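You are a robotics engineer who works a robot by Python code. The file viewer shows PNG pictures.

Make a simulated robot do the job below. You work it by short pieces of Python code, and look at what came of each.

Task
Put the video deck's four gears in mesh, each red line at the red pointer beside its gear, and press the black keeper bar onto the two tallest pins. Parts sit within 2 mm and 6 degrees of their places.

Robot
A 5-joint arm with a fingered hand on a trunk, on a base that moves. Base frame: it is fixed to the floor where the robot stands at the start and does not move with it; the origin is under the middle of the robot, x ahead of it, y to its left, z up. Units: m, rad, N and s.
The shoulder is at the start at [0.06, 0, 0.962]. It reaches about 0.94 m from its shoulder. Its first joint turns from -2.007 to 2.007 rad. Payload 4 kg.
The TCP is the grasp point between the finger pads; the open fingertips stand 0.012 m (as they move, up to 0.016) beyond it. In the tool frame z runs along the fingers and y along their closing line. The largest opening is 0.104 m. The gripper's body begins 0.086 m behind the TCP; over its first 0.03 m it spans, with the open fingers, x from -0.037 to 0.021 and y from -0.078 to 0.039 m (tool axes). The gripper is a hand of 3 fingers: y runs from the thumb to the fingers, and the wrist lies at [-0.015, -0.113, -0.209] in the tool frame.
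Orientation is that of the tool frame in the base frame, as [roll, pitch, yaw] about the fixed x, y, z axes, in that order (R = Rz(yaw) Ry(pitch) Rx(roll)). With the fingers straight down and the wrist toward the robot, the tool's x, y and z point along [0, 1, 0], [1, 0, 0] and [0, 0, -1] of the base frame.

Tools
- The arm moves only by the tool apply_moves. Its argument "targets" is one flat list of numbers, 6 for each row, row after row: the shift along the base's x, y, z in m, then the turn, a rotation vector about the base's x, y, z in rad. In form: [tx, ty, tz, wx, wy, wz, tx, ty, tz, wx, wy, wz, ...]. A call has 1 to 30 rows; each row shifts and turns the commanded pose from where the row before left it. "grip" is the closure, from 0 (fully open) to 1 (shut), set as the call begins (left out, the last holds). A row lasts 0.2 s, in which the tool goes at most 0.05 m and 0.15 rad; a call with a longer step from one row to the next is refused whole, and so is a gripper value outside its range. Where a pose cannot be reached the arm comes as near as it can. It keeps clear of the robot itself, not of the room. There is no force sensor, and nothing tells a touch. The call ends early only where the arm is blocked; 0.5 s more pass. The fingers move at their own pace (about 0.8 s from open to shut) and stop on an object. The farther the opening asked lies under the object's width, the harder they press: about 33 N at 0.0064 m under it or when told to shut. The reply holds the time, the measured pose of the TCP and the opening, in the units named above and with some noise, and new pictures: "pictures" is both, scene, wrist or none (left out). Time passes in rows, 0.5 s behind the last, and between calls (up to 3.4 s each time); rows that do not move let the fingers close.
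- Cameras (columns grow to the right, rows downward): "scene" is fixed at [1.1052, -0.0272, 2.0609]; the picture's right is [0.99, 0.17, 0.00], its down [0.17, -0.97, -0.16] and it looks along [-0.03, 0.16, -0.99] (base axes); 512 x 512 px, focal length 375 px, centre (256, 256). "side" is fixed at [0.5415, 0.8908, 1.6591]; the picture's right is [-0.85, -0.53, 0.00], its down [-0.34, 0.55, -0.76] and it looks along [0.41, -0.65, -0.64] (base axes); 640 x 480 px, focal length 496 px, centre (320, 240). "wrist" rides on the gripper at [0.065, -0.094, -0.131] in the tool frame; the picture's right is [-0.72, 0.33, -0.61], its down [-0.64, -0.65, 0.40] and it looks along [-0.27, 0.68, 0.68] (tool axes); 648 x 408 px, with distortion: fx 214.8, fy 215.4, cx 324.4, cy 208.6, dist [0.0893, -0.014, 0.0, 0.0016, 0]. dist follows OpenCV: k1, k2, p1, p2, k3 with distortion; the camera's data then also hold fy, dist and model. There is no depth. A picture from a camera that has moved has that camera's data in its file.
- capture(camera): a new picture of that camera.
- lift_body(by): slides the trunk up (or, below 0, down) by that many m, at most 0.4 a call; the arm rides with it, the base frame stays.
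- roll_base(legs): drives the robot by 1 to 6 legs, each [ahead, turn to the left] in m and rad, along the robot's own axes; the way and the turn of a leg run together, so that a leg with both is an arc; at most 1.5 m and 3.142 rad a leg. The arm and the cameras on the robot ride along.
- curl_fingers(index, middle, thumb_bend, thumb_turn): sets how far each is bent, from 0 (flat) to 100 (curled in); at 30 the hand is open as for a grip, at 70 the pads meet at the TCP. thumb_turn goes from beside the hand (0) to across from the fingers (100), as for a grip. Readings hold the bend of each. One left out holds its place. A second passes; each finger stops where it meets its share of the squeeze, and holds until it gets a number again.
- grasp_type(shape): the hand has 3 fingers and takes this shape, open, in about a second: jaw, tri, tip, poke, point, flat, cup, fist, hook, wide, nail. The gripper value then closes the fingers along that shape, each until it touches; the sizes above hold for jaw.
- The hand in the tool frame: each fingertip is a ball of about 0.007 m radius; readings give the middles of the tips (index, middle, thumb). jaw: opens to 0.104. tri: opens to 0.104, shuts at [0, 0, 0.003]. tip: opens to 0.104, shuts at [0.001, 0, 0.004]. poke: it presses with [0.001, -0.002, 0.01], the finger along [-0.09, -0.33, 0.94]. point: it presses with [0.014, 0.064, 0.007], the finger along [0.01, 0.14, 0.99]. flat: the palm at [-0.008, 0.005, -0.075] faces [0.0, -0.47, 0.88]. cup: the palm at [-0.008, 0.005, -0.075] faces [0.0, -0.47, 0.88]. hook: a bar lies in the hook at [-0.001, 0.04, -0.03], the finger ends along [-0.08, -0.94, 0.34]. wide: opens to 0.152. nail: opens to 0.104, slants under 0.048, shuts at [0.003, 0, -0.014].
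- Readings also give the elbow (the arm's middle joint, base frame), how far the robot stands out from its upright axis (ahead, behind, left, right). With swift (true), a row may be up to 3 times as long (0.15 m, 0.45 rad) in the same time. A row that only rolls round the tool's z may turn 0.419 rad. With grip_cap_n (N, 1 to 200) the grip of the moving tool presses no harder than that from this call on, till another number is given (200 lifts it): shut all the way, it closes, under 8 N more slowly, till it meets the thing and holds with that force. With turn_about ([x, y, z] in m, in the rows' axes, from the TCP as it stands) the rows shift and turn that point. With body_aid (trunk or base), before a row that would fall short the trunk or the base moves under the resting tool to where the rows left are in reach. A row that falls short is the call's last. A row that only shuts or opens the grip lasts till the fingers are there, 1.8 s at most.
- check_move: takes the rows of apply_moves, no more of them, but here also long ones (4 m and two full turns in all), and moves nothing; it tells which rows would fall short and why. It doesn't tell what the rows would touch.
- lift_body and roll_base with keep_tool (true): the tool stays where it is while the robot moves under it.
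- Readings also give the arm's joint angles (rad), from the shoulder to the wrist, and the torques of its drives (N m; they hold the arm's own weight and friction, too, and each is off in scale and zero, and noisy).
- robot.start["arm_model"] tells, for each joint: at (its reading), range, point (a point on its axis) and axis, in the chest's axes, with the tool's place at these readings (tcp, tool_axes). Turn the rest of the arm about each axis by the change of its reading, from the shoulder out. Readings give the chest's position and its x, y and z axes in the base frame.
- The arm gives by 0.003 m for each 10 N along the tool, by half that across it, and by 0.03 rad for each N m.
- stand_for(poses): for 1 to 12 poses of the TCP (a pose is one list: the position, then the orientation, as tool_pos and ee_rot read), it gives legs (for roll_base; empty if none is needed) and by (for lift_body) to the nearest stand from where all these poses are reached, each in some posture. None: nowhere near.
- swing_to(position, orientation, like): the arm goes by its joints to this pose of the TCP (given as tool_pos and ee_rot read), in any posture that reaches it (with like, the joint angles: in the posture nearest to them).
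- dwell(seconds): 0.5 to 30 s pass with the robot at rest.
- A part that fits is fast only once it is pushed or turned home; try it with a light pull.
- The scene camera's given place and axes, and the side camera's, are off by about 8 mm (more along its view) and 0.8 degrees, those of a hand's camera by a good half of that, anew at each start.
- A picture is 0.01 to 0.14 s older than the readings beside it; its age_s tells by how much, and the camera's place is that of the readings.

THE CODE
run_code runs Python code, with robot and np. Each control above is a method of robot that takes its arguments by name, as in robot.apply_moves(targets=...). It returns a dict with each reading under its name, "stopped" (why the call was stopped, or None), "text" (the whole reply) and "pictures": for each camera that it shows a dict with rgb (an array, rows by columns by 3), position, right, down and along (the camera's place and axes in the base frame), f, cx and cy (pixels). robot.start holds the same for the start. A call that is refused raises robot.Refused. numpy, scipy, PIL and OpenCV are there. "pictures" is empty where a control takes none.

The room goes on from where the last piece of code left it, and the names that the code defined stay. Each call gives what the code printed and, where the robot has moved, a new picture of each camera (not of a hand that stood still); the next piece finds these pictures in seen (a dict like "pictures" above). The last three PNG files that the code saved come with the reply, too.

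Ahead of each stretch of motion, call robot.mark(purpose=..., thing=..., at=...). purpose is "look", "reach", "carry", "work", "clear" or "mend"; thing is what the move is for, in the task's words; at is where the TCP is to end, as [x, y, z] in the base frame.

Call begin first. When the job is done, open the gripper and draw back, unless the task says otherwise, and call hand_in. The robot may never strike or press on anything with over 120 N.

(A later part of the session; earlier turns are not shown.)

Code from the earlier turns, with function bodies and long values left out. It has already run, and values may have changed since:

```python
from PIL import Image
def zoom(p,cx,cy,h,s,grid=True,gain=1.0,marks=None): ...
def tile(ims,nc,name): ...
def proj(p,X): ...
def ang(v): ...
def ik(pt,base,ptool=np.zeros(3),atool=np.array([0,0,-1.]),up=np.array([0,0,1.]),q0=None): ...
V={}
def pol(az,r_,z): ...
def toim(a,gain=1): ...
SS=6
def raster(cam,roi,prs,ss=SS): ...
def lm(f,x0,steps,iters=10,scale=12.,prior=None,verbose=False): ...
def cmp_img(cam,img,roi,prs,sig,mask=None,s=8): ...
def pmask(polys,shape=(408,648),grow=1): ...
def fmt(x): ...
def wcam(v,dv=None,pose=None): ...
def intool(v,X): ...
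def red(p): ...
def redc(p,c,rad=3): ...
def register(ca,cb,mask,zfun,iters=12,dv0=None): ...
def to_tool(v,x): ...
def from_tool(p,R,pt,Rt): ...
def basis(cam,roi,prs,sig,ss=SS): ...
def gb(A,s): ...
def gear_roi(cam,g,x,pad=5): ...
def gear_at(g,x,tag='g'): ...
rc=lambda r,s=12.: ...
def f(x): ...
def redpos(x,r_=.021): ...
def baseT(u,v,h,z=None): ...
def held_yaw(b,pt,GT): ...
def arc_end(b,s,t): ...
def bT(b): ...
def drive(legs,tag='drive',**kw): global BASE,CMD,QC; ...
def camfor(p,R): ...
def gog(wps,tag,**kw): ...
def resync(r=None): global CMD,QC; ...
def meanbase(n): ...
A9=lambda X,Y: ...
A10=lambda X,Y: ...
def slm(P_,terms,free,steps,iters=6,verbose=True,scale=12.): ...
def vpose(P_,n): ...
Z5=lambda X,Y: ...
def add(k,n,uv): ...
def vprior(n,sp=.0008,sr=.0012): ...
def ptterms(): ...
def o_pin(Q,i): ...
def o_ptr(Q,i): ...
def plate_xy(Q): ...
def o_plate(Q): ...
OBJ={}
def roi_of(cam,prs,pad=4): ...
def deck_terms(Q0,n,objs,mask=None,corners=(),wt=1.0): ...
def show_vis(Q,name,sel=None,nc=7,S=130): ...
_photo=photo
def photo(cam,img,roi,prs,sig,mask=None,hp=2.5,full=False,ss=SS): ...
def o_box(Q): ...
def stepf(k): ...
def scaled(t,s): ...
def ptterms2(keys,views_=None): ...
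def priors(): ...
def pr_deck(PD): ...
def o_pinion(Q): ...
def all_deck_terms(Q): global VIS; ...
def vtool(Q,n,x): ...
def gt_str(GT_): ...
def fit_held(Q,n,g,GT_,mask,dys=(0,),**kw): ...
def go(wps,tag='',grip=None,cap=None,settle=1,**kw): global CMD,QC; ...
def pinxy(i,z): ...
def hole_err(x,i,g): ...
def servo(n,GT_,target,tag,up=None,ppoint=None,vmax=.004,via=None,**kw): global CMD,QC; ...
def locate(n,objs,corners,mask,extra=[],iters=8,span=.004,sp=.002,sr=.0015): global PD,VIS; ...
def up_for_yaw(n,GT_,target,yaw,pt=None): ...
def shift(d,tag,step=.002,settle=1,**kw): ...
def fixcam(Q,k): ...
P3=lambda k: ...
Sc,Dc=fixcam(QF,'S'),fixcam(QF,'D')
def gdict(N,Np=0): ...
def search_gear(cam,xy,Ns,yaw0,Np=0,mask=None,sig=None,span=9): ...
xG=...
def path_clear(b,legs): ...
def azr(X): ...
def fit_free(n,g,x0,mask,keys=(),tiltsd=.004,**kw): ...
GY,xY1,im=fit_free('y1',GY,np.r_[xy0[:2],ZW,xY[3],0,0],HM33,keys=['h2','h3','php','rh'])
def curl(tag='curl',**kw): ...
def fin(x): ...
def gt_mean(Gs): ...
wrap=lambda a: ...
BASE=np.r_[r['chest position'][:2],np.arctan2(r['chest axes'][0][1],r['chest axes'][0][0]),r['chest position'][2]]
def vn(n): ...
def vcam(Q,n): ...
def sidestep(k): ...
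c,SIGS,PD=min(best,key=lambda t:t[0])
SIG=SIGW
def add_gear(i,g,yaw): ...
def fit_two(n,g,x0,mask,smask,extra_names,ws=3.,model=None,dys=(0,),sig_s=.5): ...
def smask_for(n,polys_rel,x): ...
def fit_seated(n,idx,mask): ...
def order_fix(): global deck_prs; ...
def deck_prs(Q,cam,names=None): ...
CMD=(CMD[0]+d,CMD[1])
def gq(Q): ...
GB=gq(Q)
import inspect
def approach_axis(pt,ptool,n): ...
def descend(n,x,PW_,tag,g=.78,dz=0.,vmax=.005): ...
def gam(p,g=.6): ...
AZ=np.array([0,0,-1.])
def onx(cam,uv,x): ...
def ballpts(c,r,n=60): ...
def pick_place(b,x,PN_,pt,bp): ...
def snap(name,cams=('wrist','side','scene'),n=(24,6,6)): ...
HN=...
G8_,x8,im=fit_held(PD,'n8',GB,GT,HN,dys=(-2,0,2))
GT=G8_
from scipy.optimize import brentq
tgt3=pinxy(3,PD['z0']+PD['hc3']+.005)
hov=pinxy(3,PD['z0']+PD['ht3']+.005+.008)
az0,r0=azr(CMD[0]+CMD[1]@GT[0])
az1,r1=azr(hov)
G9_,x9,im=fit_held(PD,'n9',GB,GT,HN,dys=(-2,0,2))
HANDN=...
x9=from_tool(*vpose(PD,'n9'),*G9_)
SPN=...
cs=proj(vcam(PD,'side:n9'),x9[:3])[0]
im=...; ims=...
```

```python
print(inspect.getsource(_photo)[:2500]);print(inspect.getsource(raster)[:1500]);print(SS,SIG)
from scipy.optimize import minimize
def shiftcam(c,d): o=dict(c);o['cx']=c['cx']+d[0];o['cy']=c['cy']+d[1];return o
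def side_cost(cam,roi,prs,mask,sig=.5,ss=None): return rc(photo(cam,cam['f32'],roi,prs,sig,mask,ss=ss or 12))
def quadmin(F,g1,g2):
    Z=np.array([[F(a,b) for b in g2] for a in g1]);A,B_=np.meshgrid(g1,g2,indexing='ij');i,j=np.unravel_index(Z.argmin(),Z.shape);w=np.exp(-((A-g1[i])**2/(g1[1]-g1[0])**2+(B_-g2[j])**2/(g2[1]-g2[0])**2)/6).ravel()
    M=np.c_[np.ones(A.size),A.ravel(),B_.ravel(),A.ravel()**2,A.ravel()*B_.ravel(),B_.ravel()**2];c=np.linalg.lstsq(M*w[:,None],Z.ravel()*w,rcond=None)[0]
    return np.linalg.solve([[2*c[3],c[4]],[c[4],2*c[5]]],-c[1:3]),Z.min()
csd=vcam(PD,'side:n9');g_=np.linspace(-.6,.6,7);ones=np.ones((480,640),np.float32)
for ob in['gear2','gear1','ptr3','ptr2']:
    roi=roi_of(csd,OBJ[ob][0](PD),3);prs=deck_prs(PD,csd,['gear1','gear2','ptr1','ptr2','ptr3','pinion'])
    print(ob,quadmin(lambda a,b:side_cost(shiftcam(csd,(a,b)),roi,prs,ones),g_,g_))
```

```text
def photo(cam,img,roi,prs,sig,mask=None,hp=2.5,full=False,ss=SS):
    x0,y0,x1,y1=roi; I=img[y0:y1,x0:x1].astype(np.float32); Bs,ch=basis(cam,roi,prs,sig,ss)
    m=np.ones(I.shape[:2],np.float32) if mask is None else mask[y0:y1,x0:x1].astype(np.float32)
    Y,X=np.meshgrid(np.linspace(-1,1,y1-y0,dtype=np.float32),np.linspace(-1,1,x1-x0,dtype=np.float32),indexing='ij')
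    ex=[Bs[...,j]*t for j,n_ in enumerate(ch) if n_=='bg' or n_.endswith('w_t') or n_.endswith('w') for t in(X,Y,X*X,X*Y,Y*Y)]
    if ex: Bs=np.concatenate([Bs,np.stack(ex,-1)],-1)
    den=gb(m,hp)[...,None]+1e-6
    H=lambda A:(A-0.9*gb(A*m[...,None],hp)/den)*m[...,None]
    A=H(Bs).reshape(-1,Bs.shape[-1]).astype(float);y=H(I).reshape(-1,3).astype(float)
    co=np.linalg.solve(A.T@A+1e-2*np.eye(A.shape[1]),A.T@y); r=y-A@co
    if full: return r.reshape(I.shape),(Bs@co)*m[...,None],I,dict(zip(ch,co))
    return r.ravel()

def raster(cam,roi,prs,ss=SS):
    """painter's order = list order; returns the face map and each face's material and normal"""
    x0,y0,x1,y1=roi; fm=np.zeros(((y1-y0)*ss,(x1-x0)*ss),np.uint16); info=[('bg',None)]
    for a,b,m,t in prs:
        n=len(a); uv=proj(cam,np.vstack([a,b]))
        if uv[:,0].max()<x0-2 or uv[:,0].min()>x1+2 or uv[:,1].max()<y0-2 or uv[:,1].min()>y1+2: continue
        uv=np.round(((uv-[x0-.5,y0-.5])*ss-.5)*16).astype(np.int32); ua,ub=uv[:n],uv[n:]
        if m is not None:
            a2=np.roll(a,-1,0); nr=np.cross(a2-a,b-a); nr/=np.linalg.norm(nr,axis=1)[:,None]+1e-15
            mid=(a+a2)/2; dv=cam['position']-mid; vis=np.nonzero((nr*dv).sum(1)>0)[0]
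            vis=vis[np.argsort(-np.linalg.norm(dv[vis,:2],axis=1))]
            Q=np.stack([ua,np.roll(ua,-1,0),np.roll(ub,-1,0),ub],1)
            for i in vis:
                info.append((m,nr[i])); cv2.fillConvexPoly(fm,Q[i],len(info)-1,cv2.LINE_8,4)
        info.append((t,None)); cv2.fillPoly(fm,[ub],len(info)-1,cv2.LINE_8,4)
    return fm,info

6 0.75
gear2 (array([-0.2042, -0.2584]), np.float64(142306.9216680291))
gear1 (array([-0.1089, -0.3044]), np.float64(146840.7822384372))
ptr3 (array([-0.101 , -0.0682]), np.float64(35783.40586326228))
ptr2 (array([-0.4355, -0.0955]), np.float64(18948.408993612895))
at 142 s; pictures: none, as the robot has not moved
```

```python
cw=vcam(PD,'n9');sm=smask_for('n9',SPN,x9)
ext=['gear1','gear2','pin3','ptr3','pin4','ptr4'];es=deck_prs(PD,csd,ext);ew=deck_prs(PD,cw,ext)
d0=np.array([-.19,-.24]);cs0=shiftcam(csd,d0)
HN2=pmask([[(311,254),(315,248),(321,246),(328,248),(333,255),(334,272),(350,272),(350,330),(290,320),(301,284),(311,268)],[(322,230),(326,236),(334,241),(338,237),(346,222),(360,190),(335,205),(329,219)],[(347,243),(349,232),(380,220),(380,290),(344,290),(347,255)]],grow=1)
rw=roi_of(cw,gear_at(GB,x9),4);rs_=roi_of(csd,gear_at(GB,x9),2)
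rayd=x9[:3]-cw['position'];rayd/=np.linalg.norm(rayd);print(rayd)
out=[]
for s in np.arange(-3,4.1,1)*1e-3:
    xs=x9.copy();xs[:3]+=s*rayd
    e1=np.cross(rayd,[0,0,1]);e1/=np.linalg.norm(e1);e2=np.cross(rayd,e1)
    mkx=lambda a:np.r_[xs[:3]+a[0]*e1+a[1]*e2,xs[3:]+a[2:]]
    a,c,sd=lm(lambda a:photo(cw,cw['f32'],rw,ew+gear_at(GB,mkx(a)),SIG,HN2,ss=12),np.zeros(5),[2e-4,2e-4,.008,.012,.012],iters=6)
    x_=mkx(a);cside=side_cost(cs0,rs_,es+gear_at(GB,x_),sm);out.append((s,c,cside,x_));print(round(s*1e3,1),round(c),round(cside),fmt(x_),np.round(hole_err(x_,3,GB)[0],2))
```

```text
[ 0.6896  0.2117 -0.6926]
-3.0 179854 34967 xyz [0.9408 0.1297 0.851 ] yaw 12.99 tilt [-1.16 -0.24] [-3.55  2.2 ]
-2.0 175123 31116 xyz [0.9414 0.13   0.8503] yaw 13.10 tilt [-0.84 -0.43] [-2.91  2.51]
-1.0 173342 27829 xyz [0.942  0.1303 0.8496] yaw 13.18 tilt [-0.53 -0.6 ] [-2.28  2.83]
0.0 174152 26760 xyz [0.9426 0.1306 0.8488] yaw 13.32 tilt [-0.22 -0.75] [-1.64  3.16]
1.0 178394 28418 xyz [0.9433 0.1309 0.8481] yaw 13.46 tilt [ 0.14 -0.74] [-1.01  3.47]
2.0 184823 32722 xyz [0.9439 0.1312 0.8474] yaw 13.67 tilt [ 0.52 -0.91] [-0.38  3.83]
3.0 193192 36232 xyz [0.9445 0.1315 0.8466] yaw 13.86 tilt [ 0.94 -0.98] [0.23 4.18]
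4.0 202225 39721 xyz [0.9451 0.1318 0.8459] yaw 14.02 tilt [ 1.35 -1.16] [0.86 4.53]
at 142 s; pictures: none, as the robot has not moved
```

```python
fit_seated('n9',[1,2],HANDN)
def mesh_yaw(i,Ni,phi_i,j,Nj,near):
    th=ang(pinxy(j,0)-pinxy(i,0));f=(phi_i-th)/(360/Ni);y=th+180+(0.5-f)*360/Nj;return near+((y-near+180/Nj)%(360/Nj))-180/Nj
print('ideal blue yaw',mesh_yaw(2,11,np.degrees(PD['ga2']+GY['php']),3,26,12))
xb=.7*out[3][3]+.3*out[2][3];GT=vtool(PD,'n9',xb);print(gt_str(GT))
```

```text
gear 1 off pin mm [ 0.23 -0.16  0.07] line-pointer deg -0.09 tilt [-0.23  0.42]
gear 2 off pin mm [-0.02  0.22 -0.23] line-pointer deg -0.91 tilt [-0.24  0.41]
ideal blue yaw 12.285161760053935
tool xyz [ 2.78 -2.54 -7.58] yaw -129.16 tilt [ 2.88 -3.06]
at 142 s; pictures: none, as the robot has not moved
```

```python
ztip3=PD['z0']+PD['ht3']
tg=pinxy(3,ztip3+.005+.0015)
u=up_for_yaw('n9',GT,tg,12.4)
r=servo('n9',GT,tg,'n10',up=u,vmax=.004,settle=0)
snap('n10',n=(16,12,2))
def measure(n,g,G0,i,hmask,dmask,objs,SPoly,ext,refs=('gear2','gear1'),ss_=np.arange(-2,2.1,1)):
    locate(n,objs,(1,3),dmask,span=.003)
    cw=vcam(PD,n);csd=vcam(PD,'side:'+n);ew=deck_prs(PD,cw,ext);es=deck_prs(PD,csd,ext);x0=from_tool(*vpose(PD,n),*G0)
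    rw=roi_of(cw,gear_at(g,x0),4);rs_=roi_of(csd,gear_at(g,x0),2);sm=smask_for(n,SPoly,x0);cs0=shiftcam(csd,d0)
    rayd=x0[:3]-cw['position'];rayd/=np.linalg.norm(rayd);e1=np.cross(rayd,[0,0,1]);e1/=np.linalg.norm(e1);e2=np.cross(rayd,e1);out=[];a=np.zeros(5)
    for s in ss_*1e-3:
        mkx=lambda a:np.r_[x0[:3]+s*rayd+a[0]*e1+a[1]*e2,x0[3:]+a[2:]]
        a,c,sd=lm(lambda a:photo(cw,cw['f32'],rw,ew+gear_at(g,mkx(a)),SIG,hmask,ss=12),a,[2e-4,2e-4,.008,.012,.012],iters=7)
        x_=mkx(a);out.append((s*1e3,c,side_cost(cs0,rs_,es+gear_at(g,x_),sm),x_))
    S=np.array([o[0] for o in out]);sm_=[]
    for k in(1,2):
        pf=np.polyfit(S,[o[k] for o in out],2);sm_.append(-pf[1]/2/pf[0] if pf[0]>0 else np.nan)
    print('  depth by wrist, side',np.round(sm_,2),[round(o[1]) for o in out],[round(o[2]) for o in out])
    s=np.clip(np.nanmean([sm_[0],sm_[1],sm_[1]]),S[0],S[-1]);X=np.array([o[3] for o in out]);x=np.array([np.polyval(np.polyfit(S,X[:,k],1),s) for k in range(6)])
    G_=vtool(PD,n,x);he=hole_err(x,i,g);print(' ',fmt(x),'|',gt_str(G_),'| hole',he[0].round(2),round(he[1],2))
    return G_,x,cmp_img(cw,cw['f32'],rw,ew+gear_at(g,x),SIG,hmask,s=int(500/(rw[2]-rw[0])))+cmp_img(cs0,cs0['f32'],rs_,es+gear_at(g,x),.5,sm,s=int(500/(rs_[2]-rs_[0])))
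OB3=['gear1','gear2','ptr1','ptr2','pin4','ptr4','pinion','box']
G10,x10,im=measure('n10',GB,GT,3,HN2,HANDN,OB3,SPN,ext)
tile(im,3,'a.png')
```

```text
tilt needed 0.35
  offset seen-commanded mm [-2.45  3.04  1.66] deg [ 0.09 -0.27  0.77] yaw will be 12.4
t 143.1 pos [0.9501, 0.1262, 0.8356] T [ 0.111  -0.0307  0.8356] rot [3.095, 0.061, 2.463] w 0.0078 stopped None
  q [ 0.942  0.298  2.098  0.049 -0.098] tau [ -0.78 -13.04  -7.05  -0.88   0.04] base [0.6097, -0.325, 1.765] chest [0.6106, -0.3265, 0.961]
  rows 3 err mm [-1.   1.6  2.8] by joints [-0.7  0.1  2.3] rot [-0.11 -0.37  0.5 ] tips [[0.0026, 0.0098, -0.0142], [-0.0093, -0.0029, -0.0545], [0.0033, -0.0143, -0.0154]] [74.0, 98.0, 50.0, 100.0]
n10 cam corr [-1.76  1.01  1.08  2.26  0.1   5.97] 1660343
  depth by wrist, side [-0.43  0.66] [155562, 152932, 152957, 155128, 159408] [29811, 26795, 24559, 24184, 25819]
  xyz [0.9445 0.1255 0.8433] yaw 12.65 tilt [ 0.01 -0.52] | tool xyz [ 2.7  -2.37 -7.34] yaw -129.00 tilt [ 2.53 -3.12] | hole [ 0.21 -1.95] 3.01
at 143 s; pictures: scene, wrist, side, a.png
```

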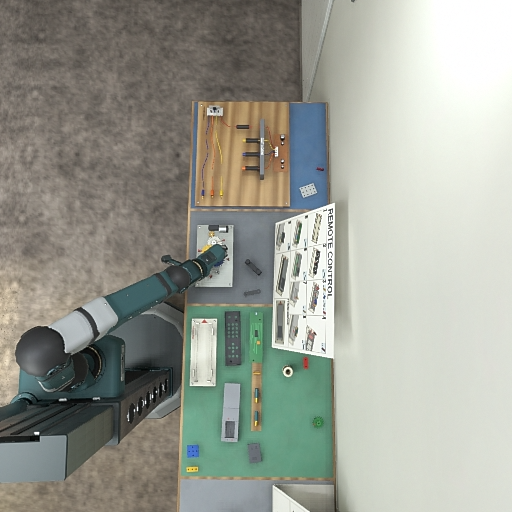

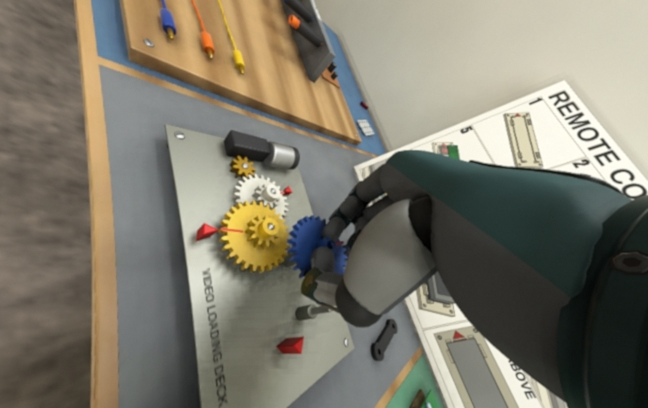

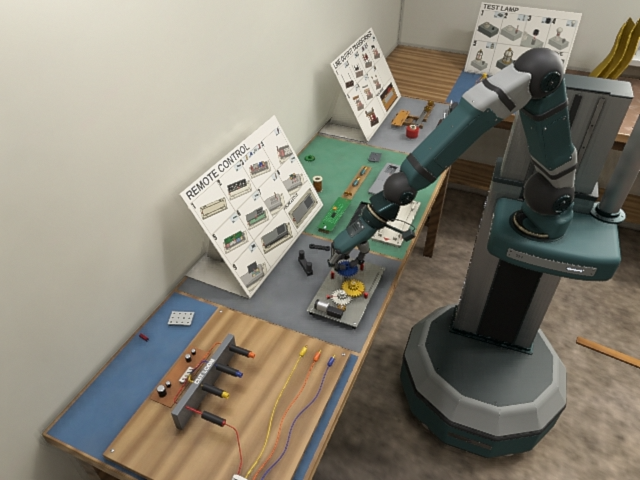

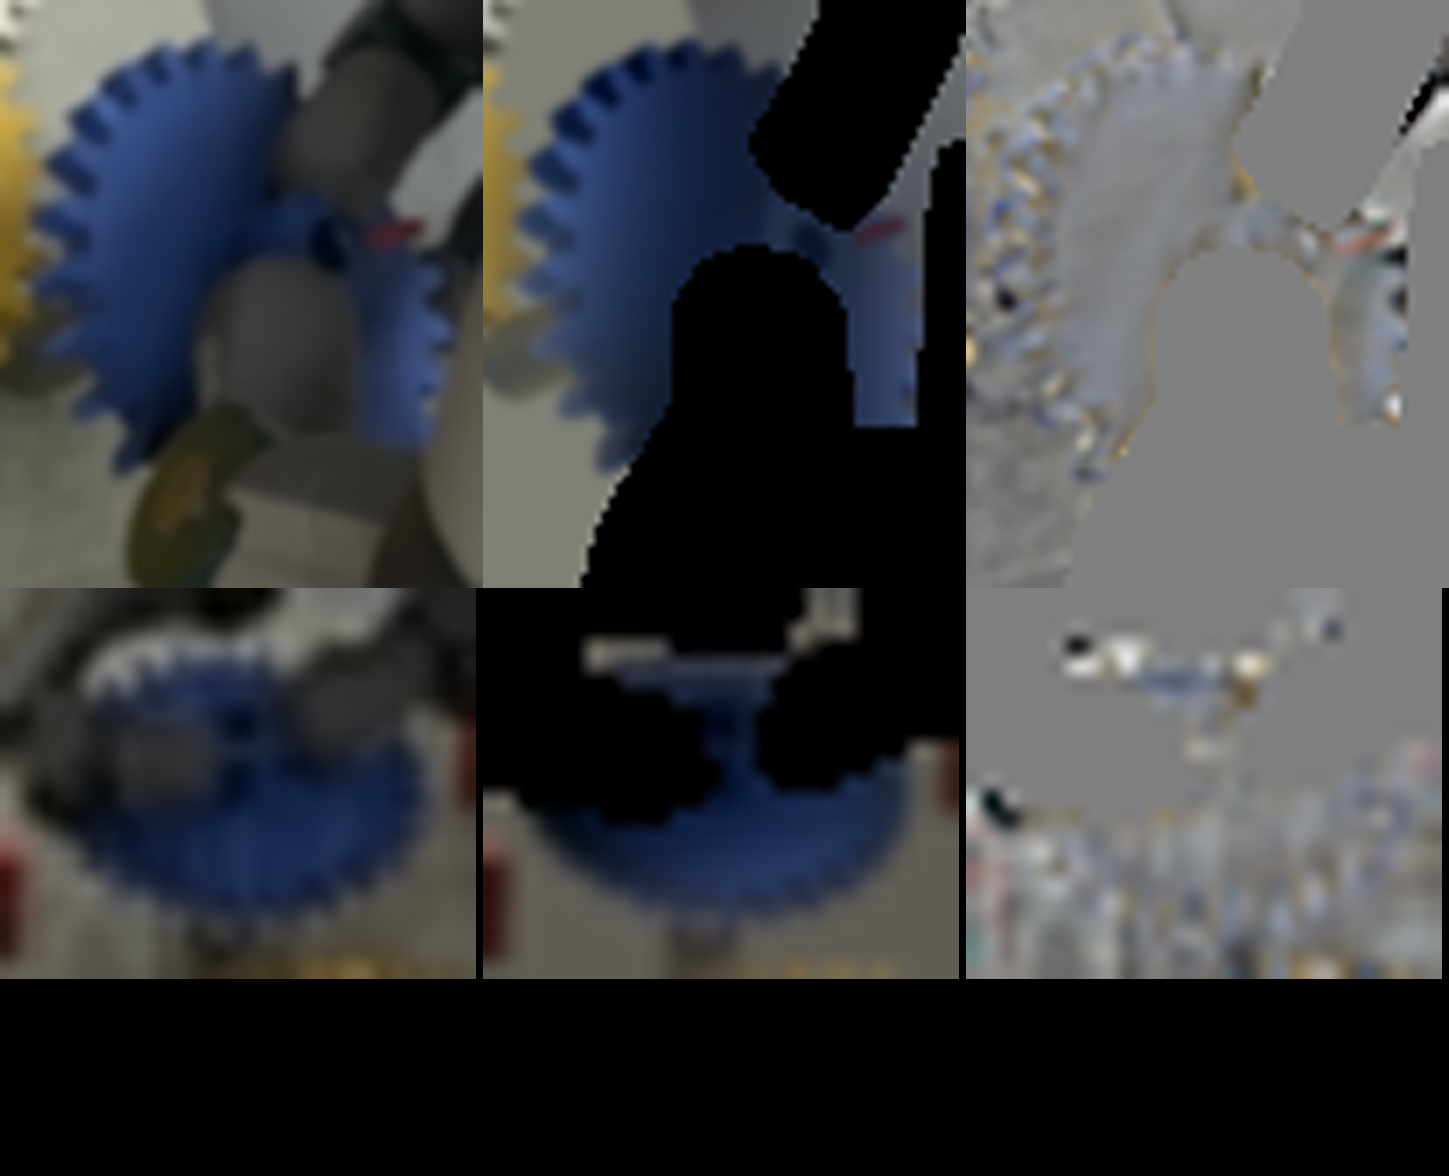

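```python
GT=gt_mean([GT,G10,G10])
tg=pinxy(3,ztip3+.005+.0006)
u=up_for_yaw('n10',GT,tg,12.3)
r=servo('n10',GT,tg,'n11',up=u,vmax=.002,settle=0)
snap('n11',n=(16,12,2))
G11,x11_,im=measure('n11',GB,GT,3,HN2,HANDN,OB3,SPN,ext)
tile(im,3,'a.png')
```

```text
tilt needed 0.06
  offset seen-commanded mm [-2.46  1.    3.39] deg [ 0.02 -0.36  0.84] yaw will be 12.3
t 143.8 pos [0.949, 0.1271, 0.8327] T [ 0.11   -0.0296  0.8327] rot [3.101, 0.058, 2.465] w 0.0078 stopped None
  q [ 0.939  0.309  2.091  0.054 -0.091] tau [ -0.74 -13.35  -7.23  -0.71   0.07] base [0.6097, -0.325, 1.765] chest [0.6107, -0.3264, 0.961]
  rows 2 err mm [-1.9  0.5  2.4] by joints [-1.4 -0.2  1.2] rot [-0.36 -0.24  0.66] tips [[0.0026, 0.0098, -0.0142], [-0.0093, -0.0029, -0.0545], [0.0033, -0.0143, -0.0154]] [74.0, 98.0, 50.0, 100.0]
n11 cam corr [-0.91  1.11  1.61  3.06  0.29  5.94] 1721907
  depth by wrist, side [-0.73  0.38] [153589, 151591, 152130, 155398, 160856] [39056, 35311, 33341, 33970, 35894]
  xyz [0.9445 0.1273 0.8402] yaw 12.46 tilt [-0.14  0.17] | tool xyz [ 2.74 -2.47 -7.36] yaw -129.05 tilt [ 2.61 -3.23] | hole [ 0.1  -0.14] -0.03
at 144 s; pictures: scene, wrist, side, a.png
```

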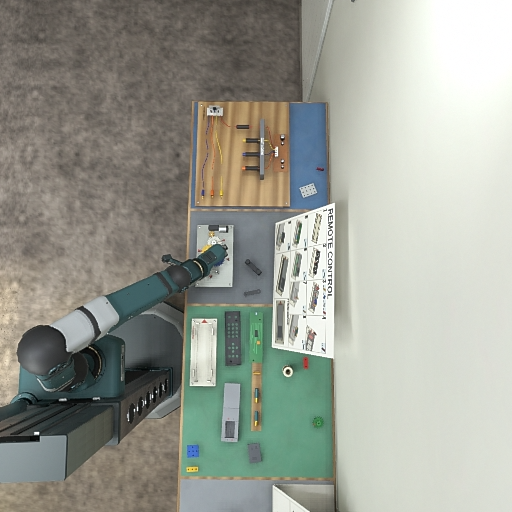

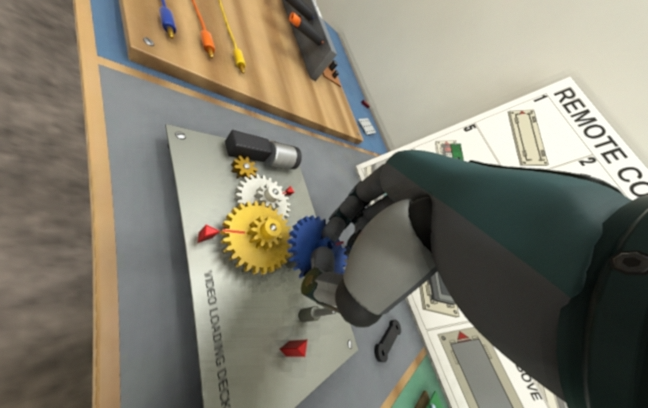

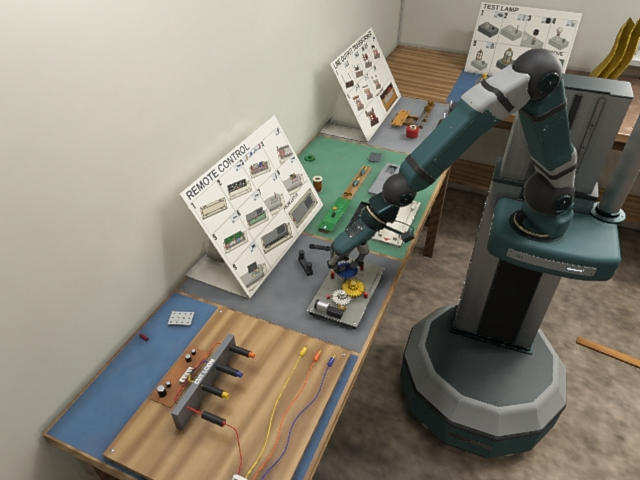

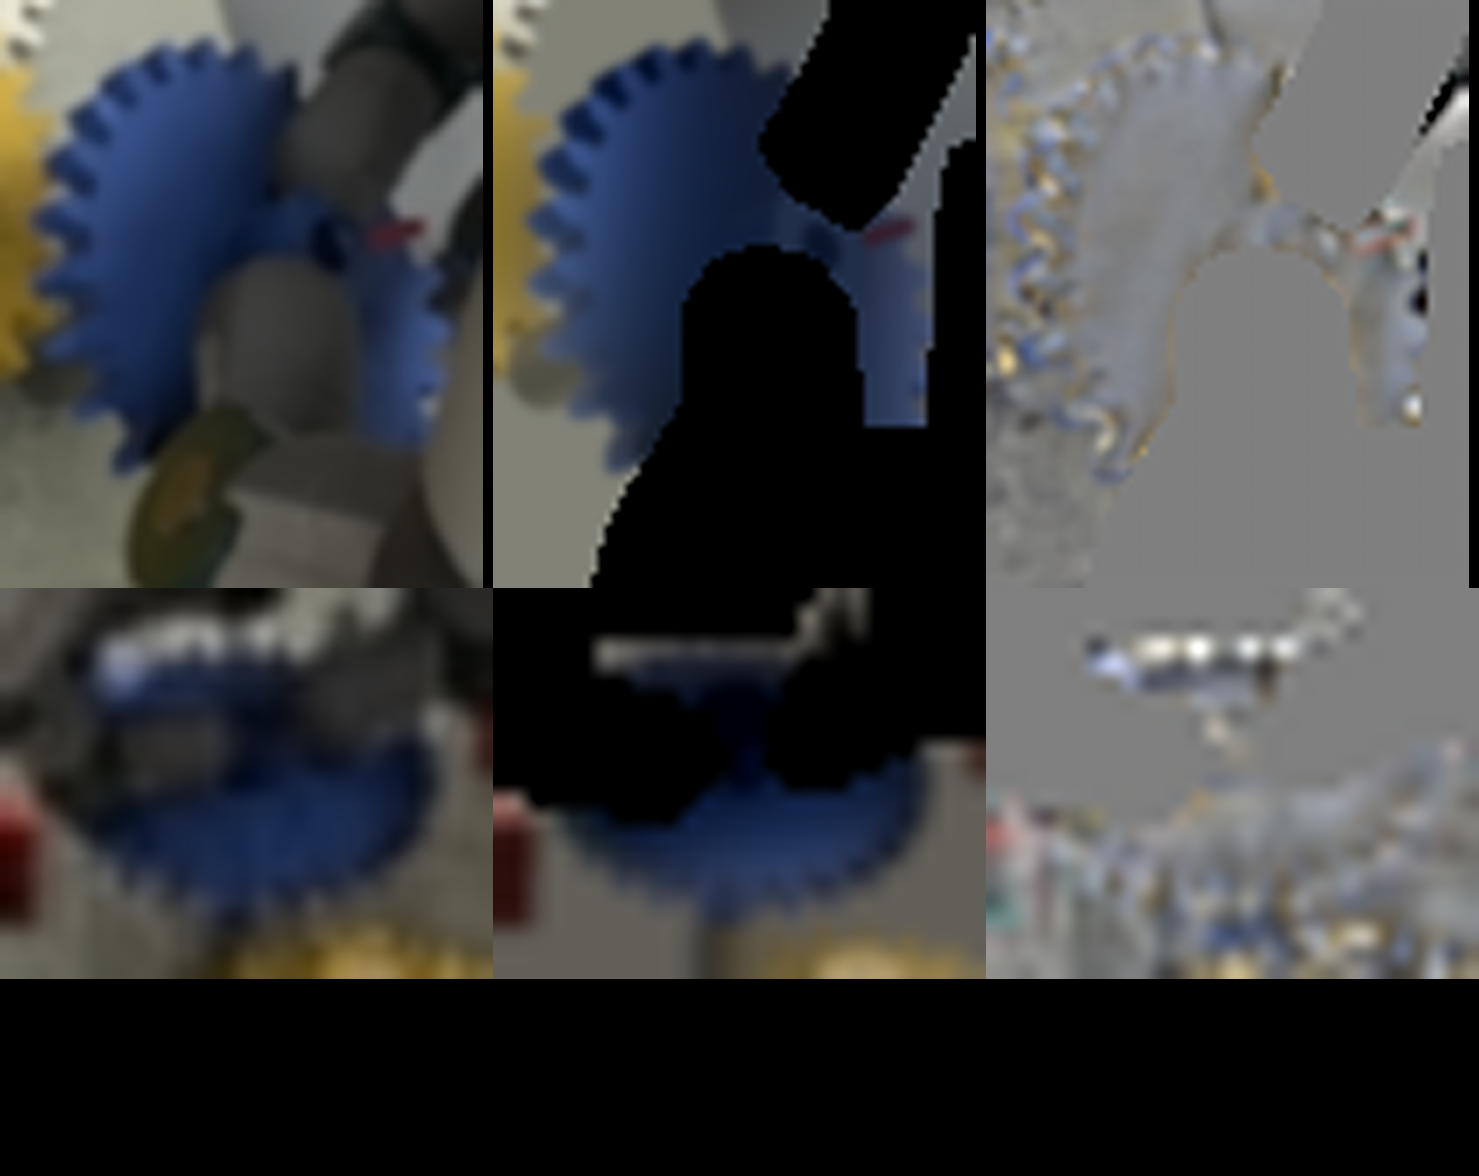

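```python
r=shift([0,0.0001,-.014],'n12',step=.003,settle=0)
snap('n12',n=(16,12,2))
G12,x12_,im=measure('n12',GB,G11,3,HN2,HANDN,OB3,SPN,ext)
tile(im[:3]+[zoom(V['n12']['wrist'],295,240,35,8),im[3]],3,'a.png')
```

```text
t 145.3 pos [0.9506, 0.1263, 0.8182] T [ 0.1115 -0.0307  0.8182] rot [3.101, 0.058, 2.465] w 0.0078 stopped None
  q [ 0.939  0.339  2.096  0.019 -0.091] tau [ -0.84 -13.37  -6.77  -0.86   0.06] base [0.6097, -0.325, 1.765] chest [0.6106, -0.3265, 0.961]
  rows 6 err mm [-0.3 -0.4  1.9] by joints [-0.8  0.4  1.7] rot [-0.36 -0.24  0.65] tips [[0.0026, 0.0098, -0.0142], [-0.0093, -0.0029, -0.0545], [0.0033, -0.0143, -0.0154]] [74.0, 98.0, 50.0, 100.0]
n12 cam corr [-0.75  0.81  1.01  2.52  1.2   3.84] 1657002
  depth by wrist, side [-1.02  0.07] [136656, 135323, 136744, 141015, 147974] [30147, 27775, 26327, 26783, 29951]
  xyz [0.9446 0.1278 0.826 ] yaw 11.98 tilt [1.31 2.66] | tool xyz [ 3.33 -2.76 -7.24] yaw -129.46 tilt [ 2.96 -6.06] | hole [0.01 0.47] -14.28
at 145 s; pictures: scene, wrist, side, a.png
```

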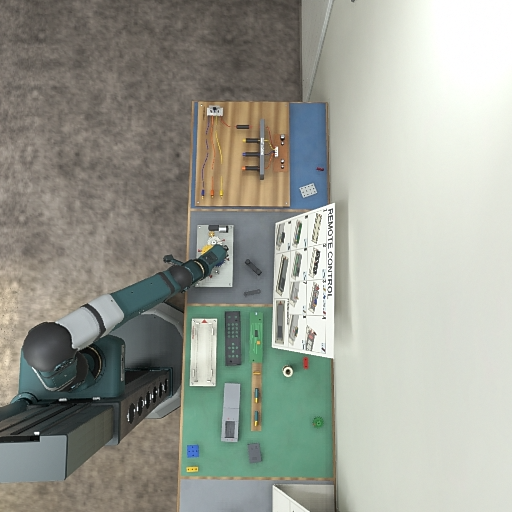

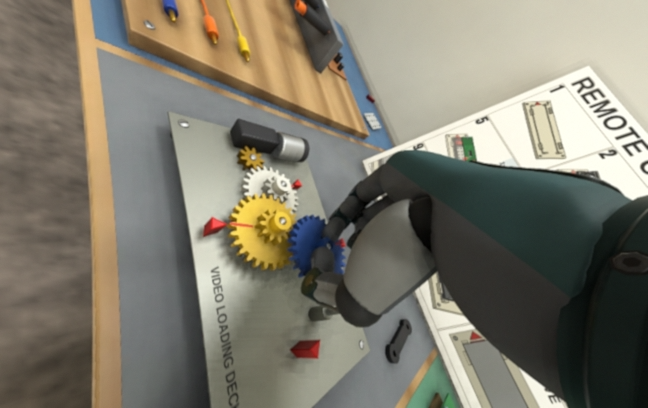

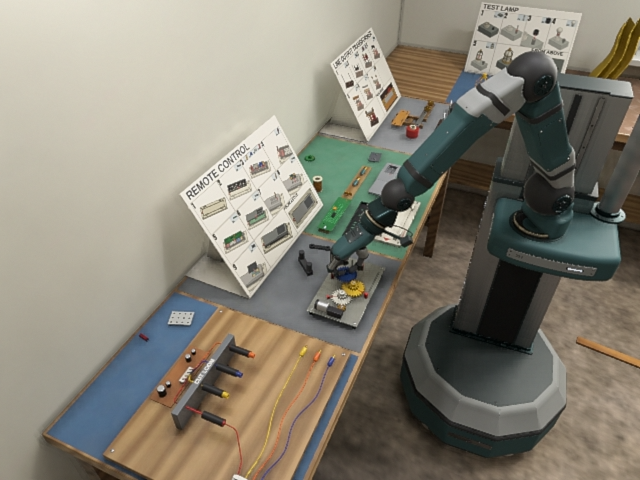

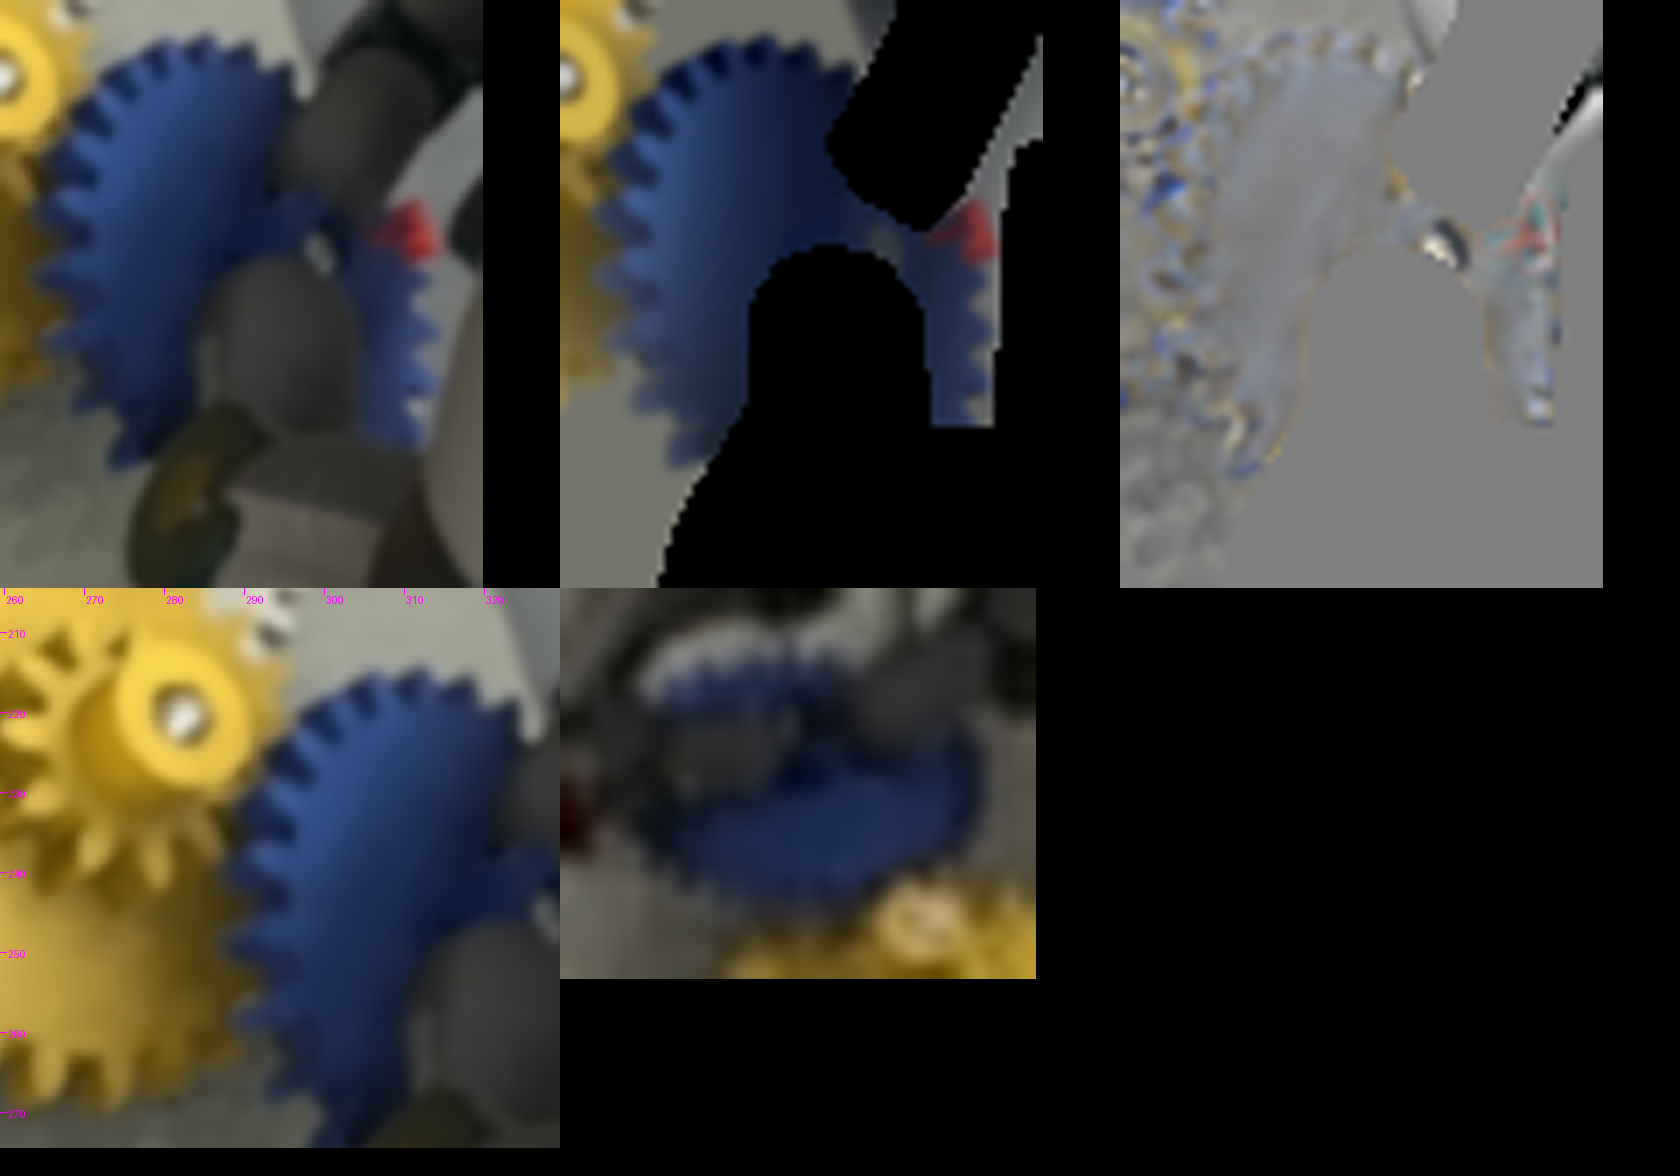

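```python
r=shift([-.0005,0.0002,-.0076],'n13',step=.002,settle=0)
snap('n13',n=(16,12,2))
G13,x13_,im=measure('n13',GB,G12,3,HN2,HANDN,OB3,SPN,ext)
print('seat would be',(PD['hc3']-PD['ht3'])*1e3)
tile(im[:3]+[zoom(V['n13']['wrist'],295,240,35,8),im[3]],3,'a.png')
```

```text
t 146.6 pos [0.9486, 0.1281, 0.8111] T [ 0.1098 -0.0286  0.8111] rot [3.101, 0.058, 2.465] w 0.0078 stopped None
  q [ 0.939  0.356  2.1   -0.002 -0.091] tau [ -0.64 -12.69  -6.41  -0.62  -0.01] base [0.6097, -0.325, 1.765] chest [0.6105, -0.3266, 0.9611]
  rows 5 err mm [-1.8  1.2  2.4] by joints [-0.3  0.2  1.4] rot [-0.36 -0.24  0.6 ] tips [[0.0026, 0.0098, -0.0142], [-0.0093, -0.0029, -0.0545], [0.0033, -0.0143, -0.0154]] [74.0, 97.0, 50.0, 100.0]
n13 cam corr [-1.36  1.16  1.23  3.69  1.52  4.47] 1704753
  depth by wrist, side [0.76 0.37] [237844, 234738, 232251, 231811, 233258] [61126, 59616, 57845, 57521, 59797]
  xyz [0.9447 0.1277 0.8181] yaw 12.71 tilt [0.38 0.28] | tool xyz [ 2.53 -2.64 -7.06] yaw -128.74 tilt [ 2.25 -3.56] | hole [0.32 0.32] -22.14
seat would be -21.520730492990605
at 147 s; pictures: scene, wrist, side, a.png
```

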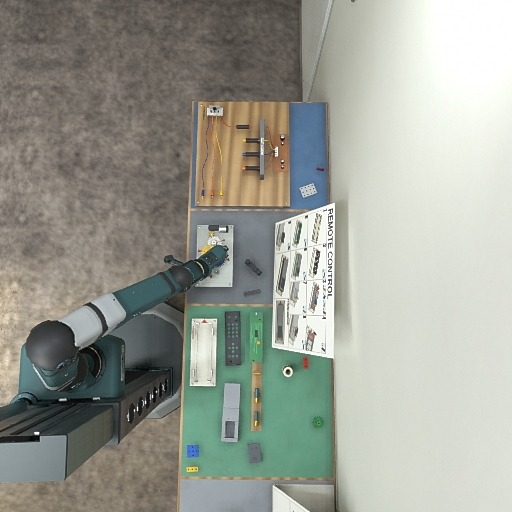

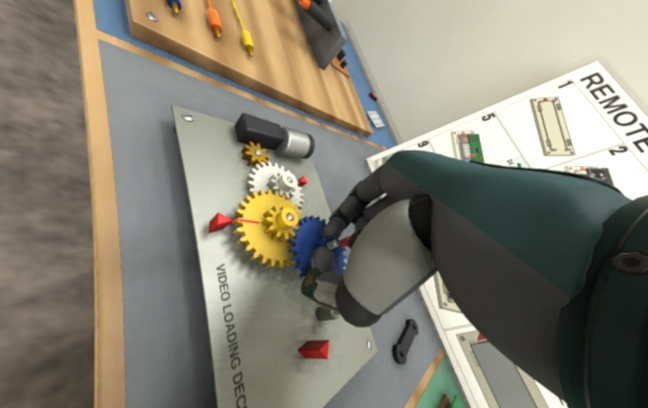

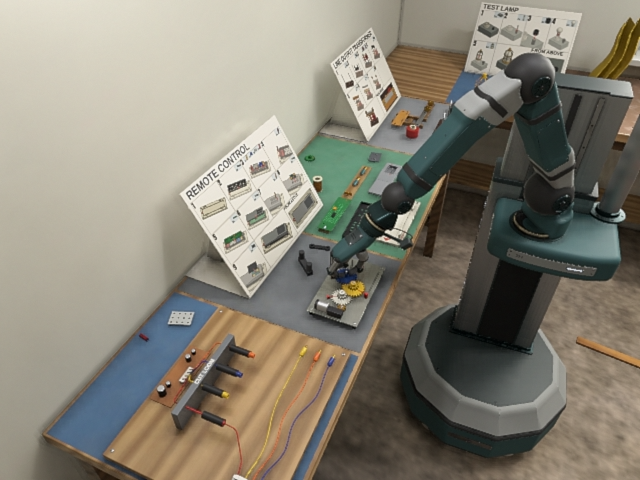

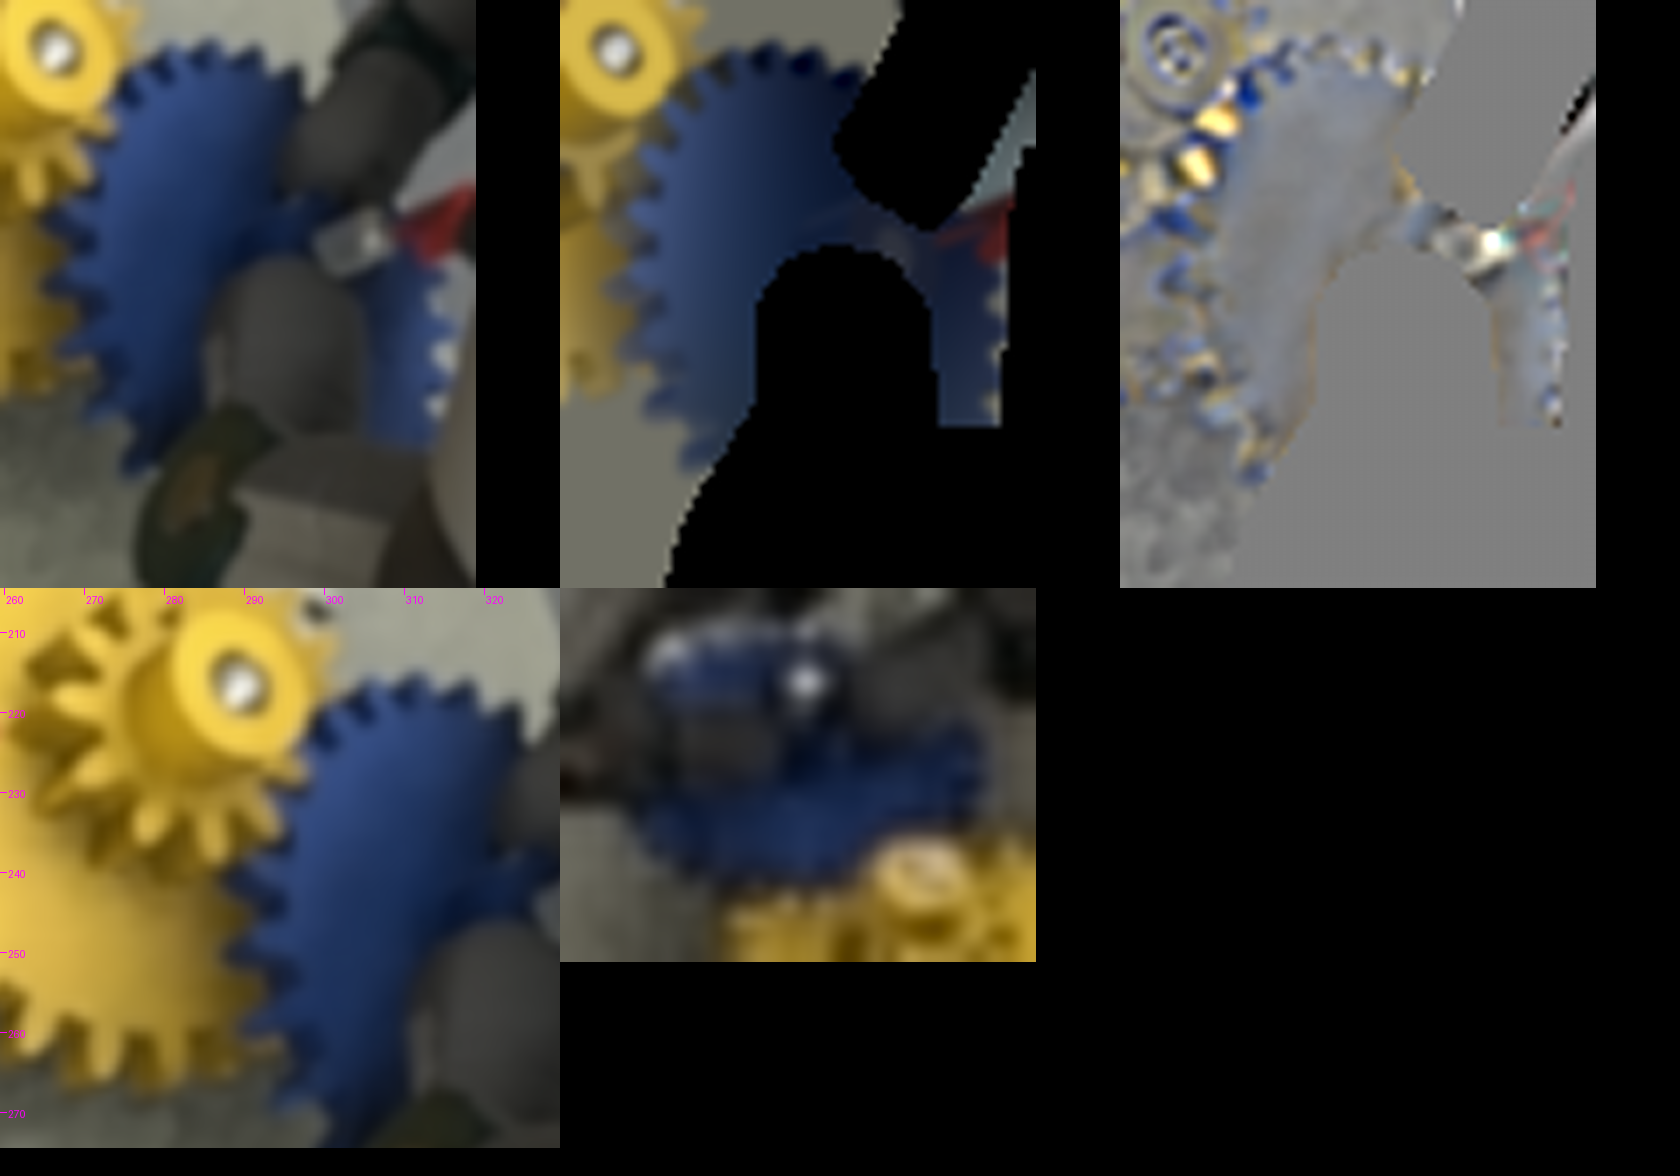

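```python
robot.mark(purpose='clear',thing='blue gear',at=[float(v) for v in CMD[0]+[0.004,-.02,.045]])
r=shift([0,0,.0012],'n14a',step=.002,settle=1,grip=.79)
p0=CMD[0].copy()
r=go([p0+[0,0,.02],p0+[0.004,-.02,.047]],'n14',atool=AZ,cyl=False,vmax=.016,settle=0)
snap('n14',n=(16,8,2))
add_gear(3,GB,np.radians(12.3))
HANDO=pmask([[(306,262),(311,255),(321,252),(326,228),(335,205),(356,182),(400,148),(648,148),(648,408),(520,408),(430,285),(380,325),(360,329),(340,318),(312,318),(296,303),(298,288),(306,279)]],grow=2)
locate('n14',['gear1','gear2','ptr1','ptr2','ptr3','pin4','ptr4','pinion','box'],(1,3),HANDO,span=.004)
fit_seated('n14',[1,2,3],HANDO)
toim(V['n14']['wrist']['f32'][130:340,170:380]).resize((1050,1050),Image.BICUBIC).save('a.png')
```

```text
t 147.4 pos [0.9484, 0.1282, 0.8112] T [ 0.1096 -0.0284  0.8112] rot [3.101, 0.058, 2.465] w 0.0217 stopped None
  q [ 0.939  0.354  2.1    0.    -0.091] tau [ -0.84 -13.2   -6.82  -0.56   0.03] base [0.6097, -0.325, 1.765] chest [0.6106, -0.3265, 0.961]
  rows 2 err mm [-2.   1.3  1.3] by joints [-0.4  0.1  1. ] rot [-0.36 -0.24  0.6 ] tips [[0.0035, 0.017, -0.0145], [-0.0091, -0.0027, -0.0532], [0.0027, -0.0199, -0.0151]] [72.0, 97.0, 50.0, 100.0]
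t 148.9 pos [0.9536, 0.1073, 0.8596] T [ 0.1113 -0.0499  0.8596] rot [3.137, 0.006, 2.364] w 0.0217 stopped None
  q [ 0.976  0.241  2.077  0.175 -0.009] tau [ -0.53 -12.1   -7.58  -0.63  -0.02] base [0.6097, -0.325, 1.765] chest [0.6106, -0.3265, 0.961]
  rows 5 err mm [-0.8  0.4  2.7] by joints [0.1 1.1 2.1] rot [-0.12 -0.33  0.53] tips [[0.0026, 0.0173, -0.0128], [-0.0088, -0.0036, -0.0469], [0.0014, -0.0196, -0.0144]] [72.0, 93.0, 50.0, 100.0]
n14 cam corr [-1.76 -0.05  0.73  2.72  1.83  3.63] 1750546
gear 1 off pin mm [ 0.32  0.01 -0.25] line-pointer deg -0.08 tilt [0.12 0.3 ]
gear 2 off pin mm [-0.06  0.14 -0.07] line-pointer deg -0.67 tilt [-0.15  0.16]
gear 3 off pin mm [0.12 0.11 0.23] line-pointer deg 0.43 tilt [0.88 0.21]
at 149 s; pictures: scene, wrist, side, a.png
```

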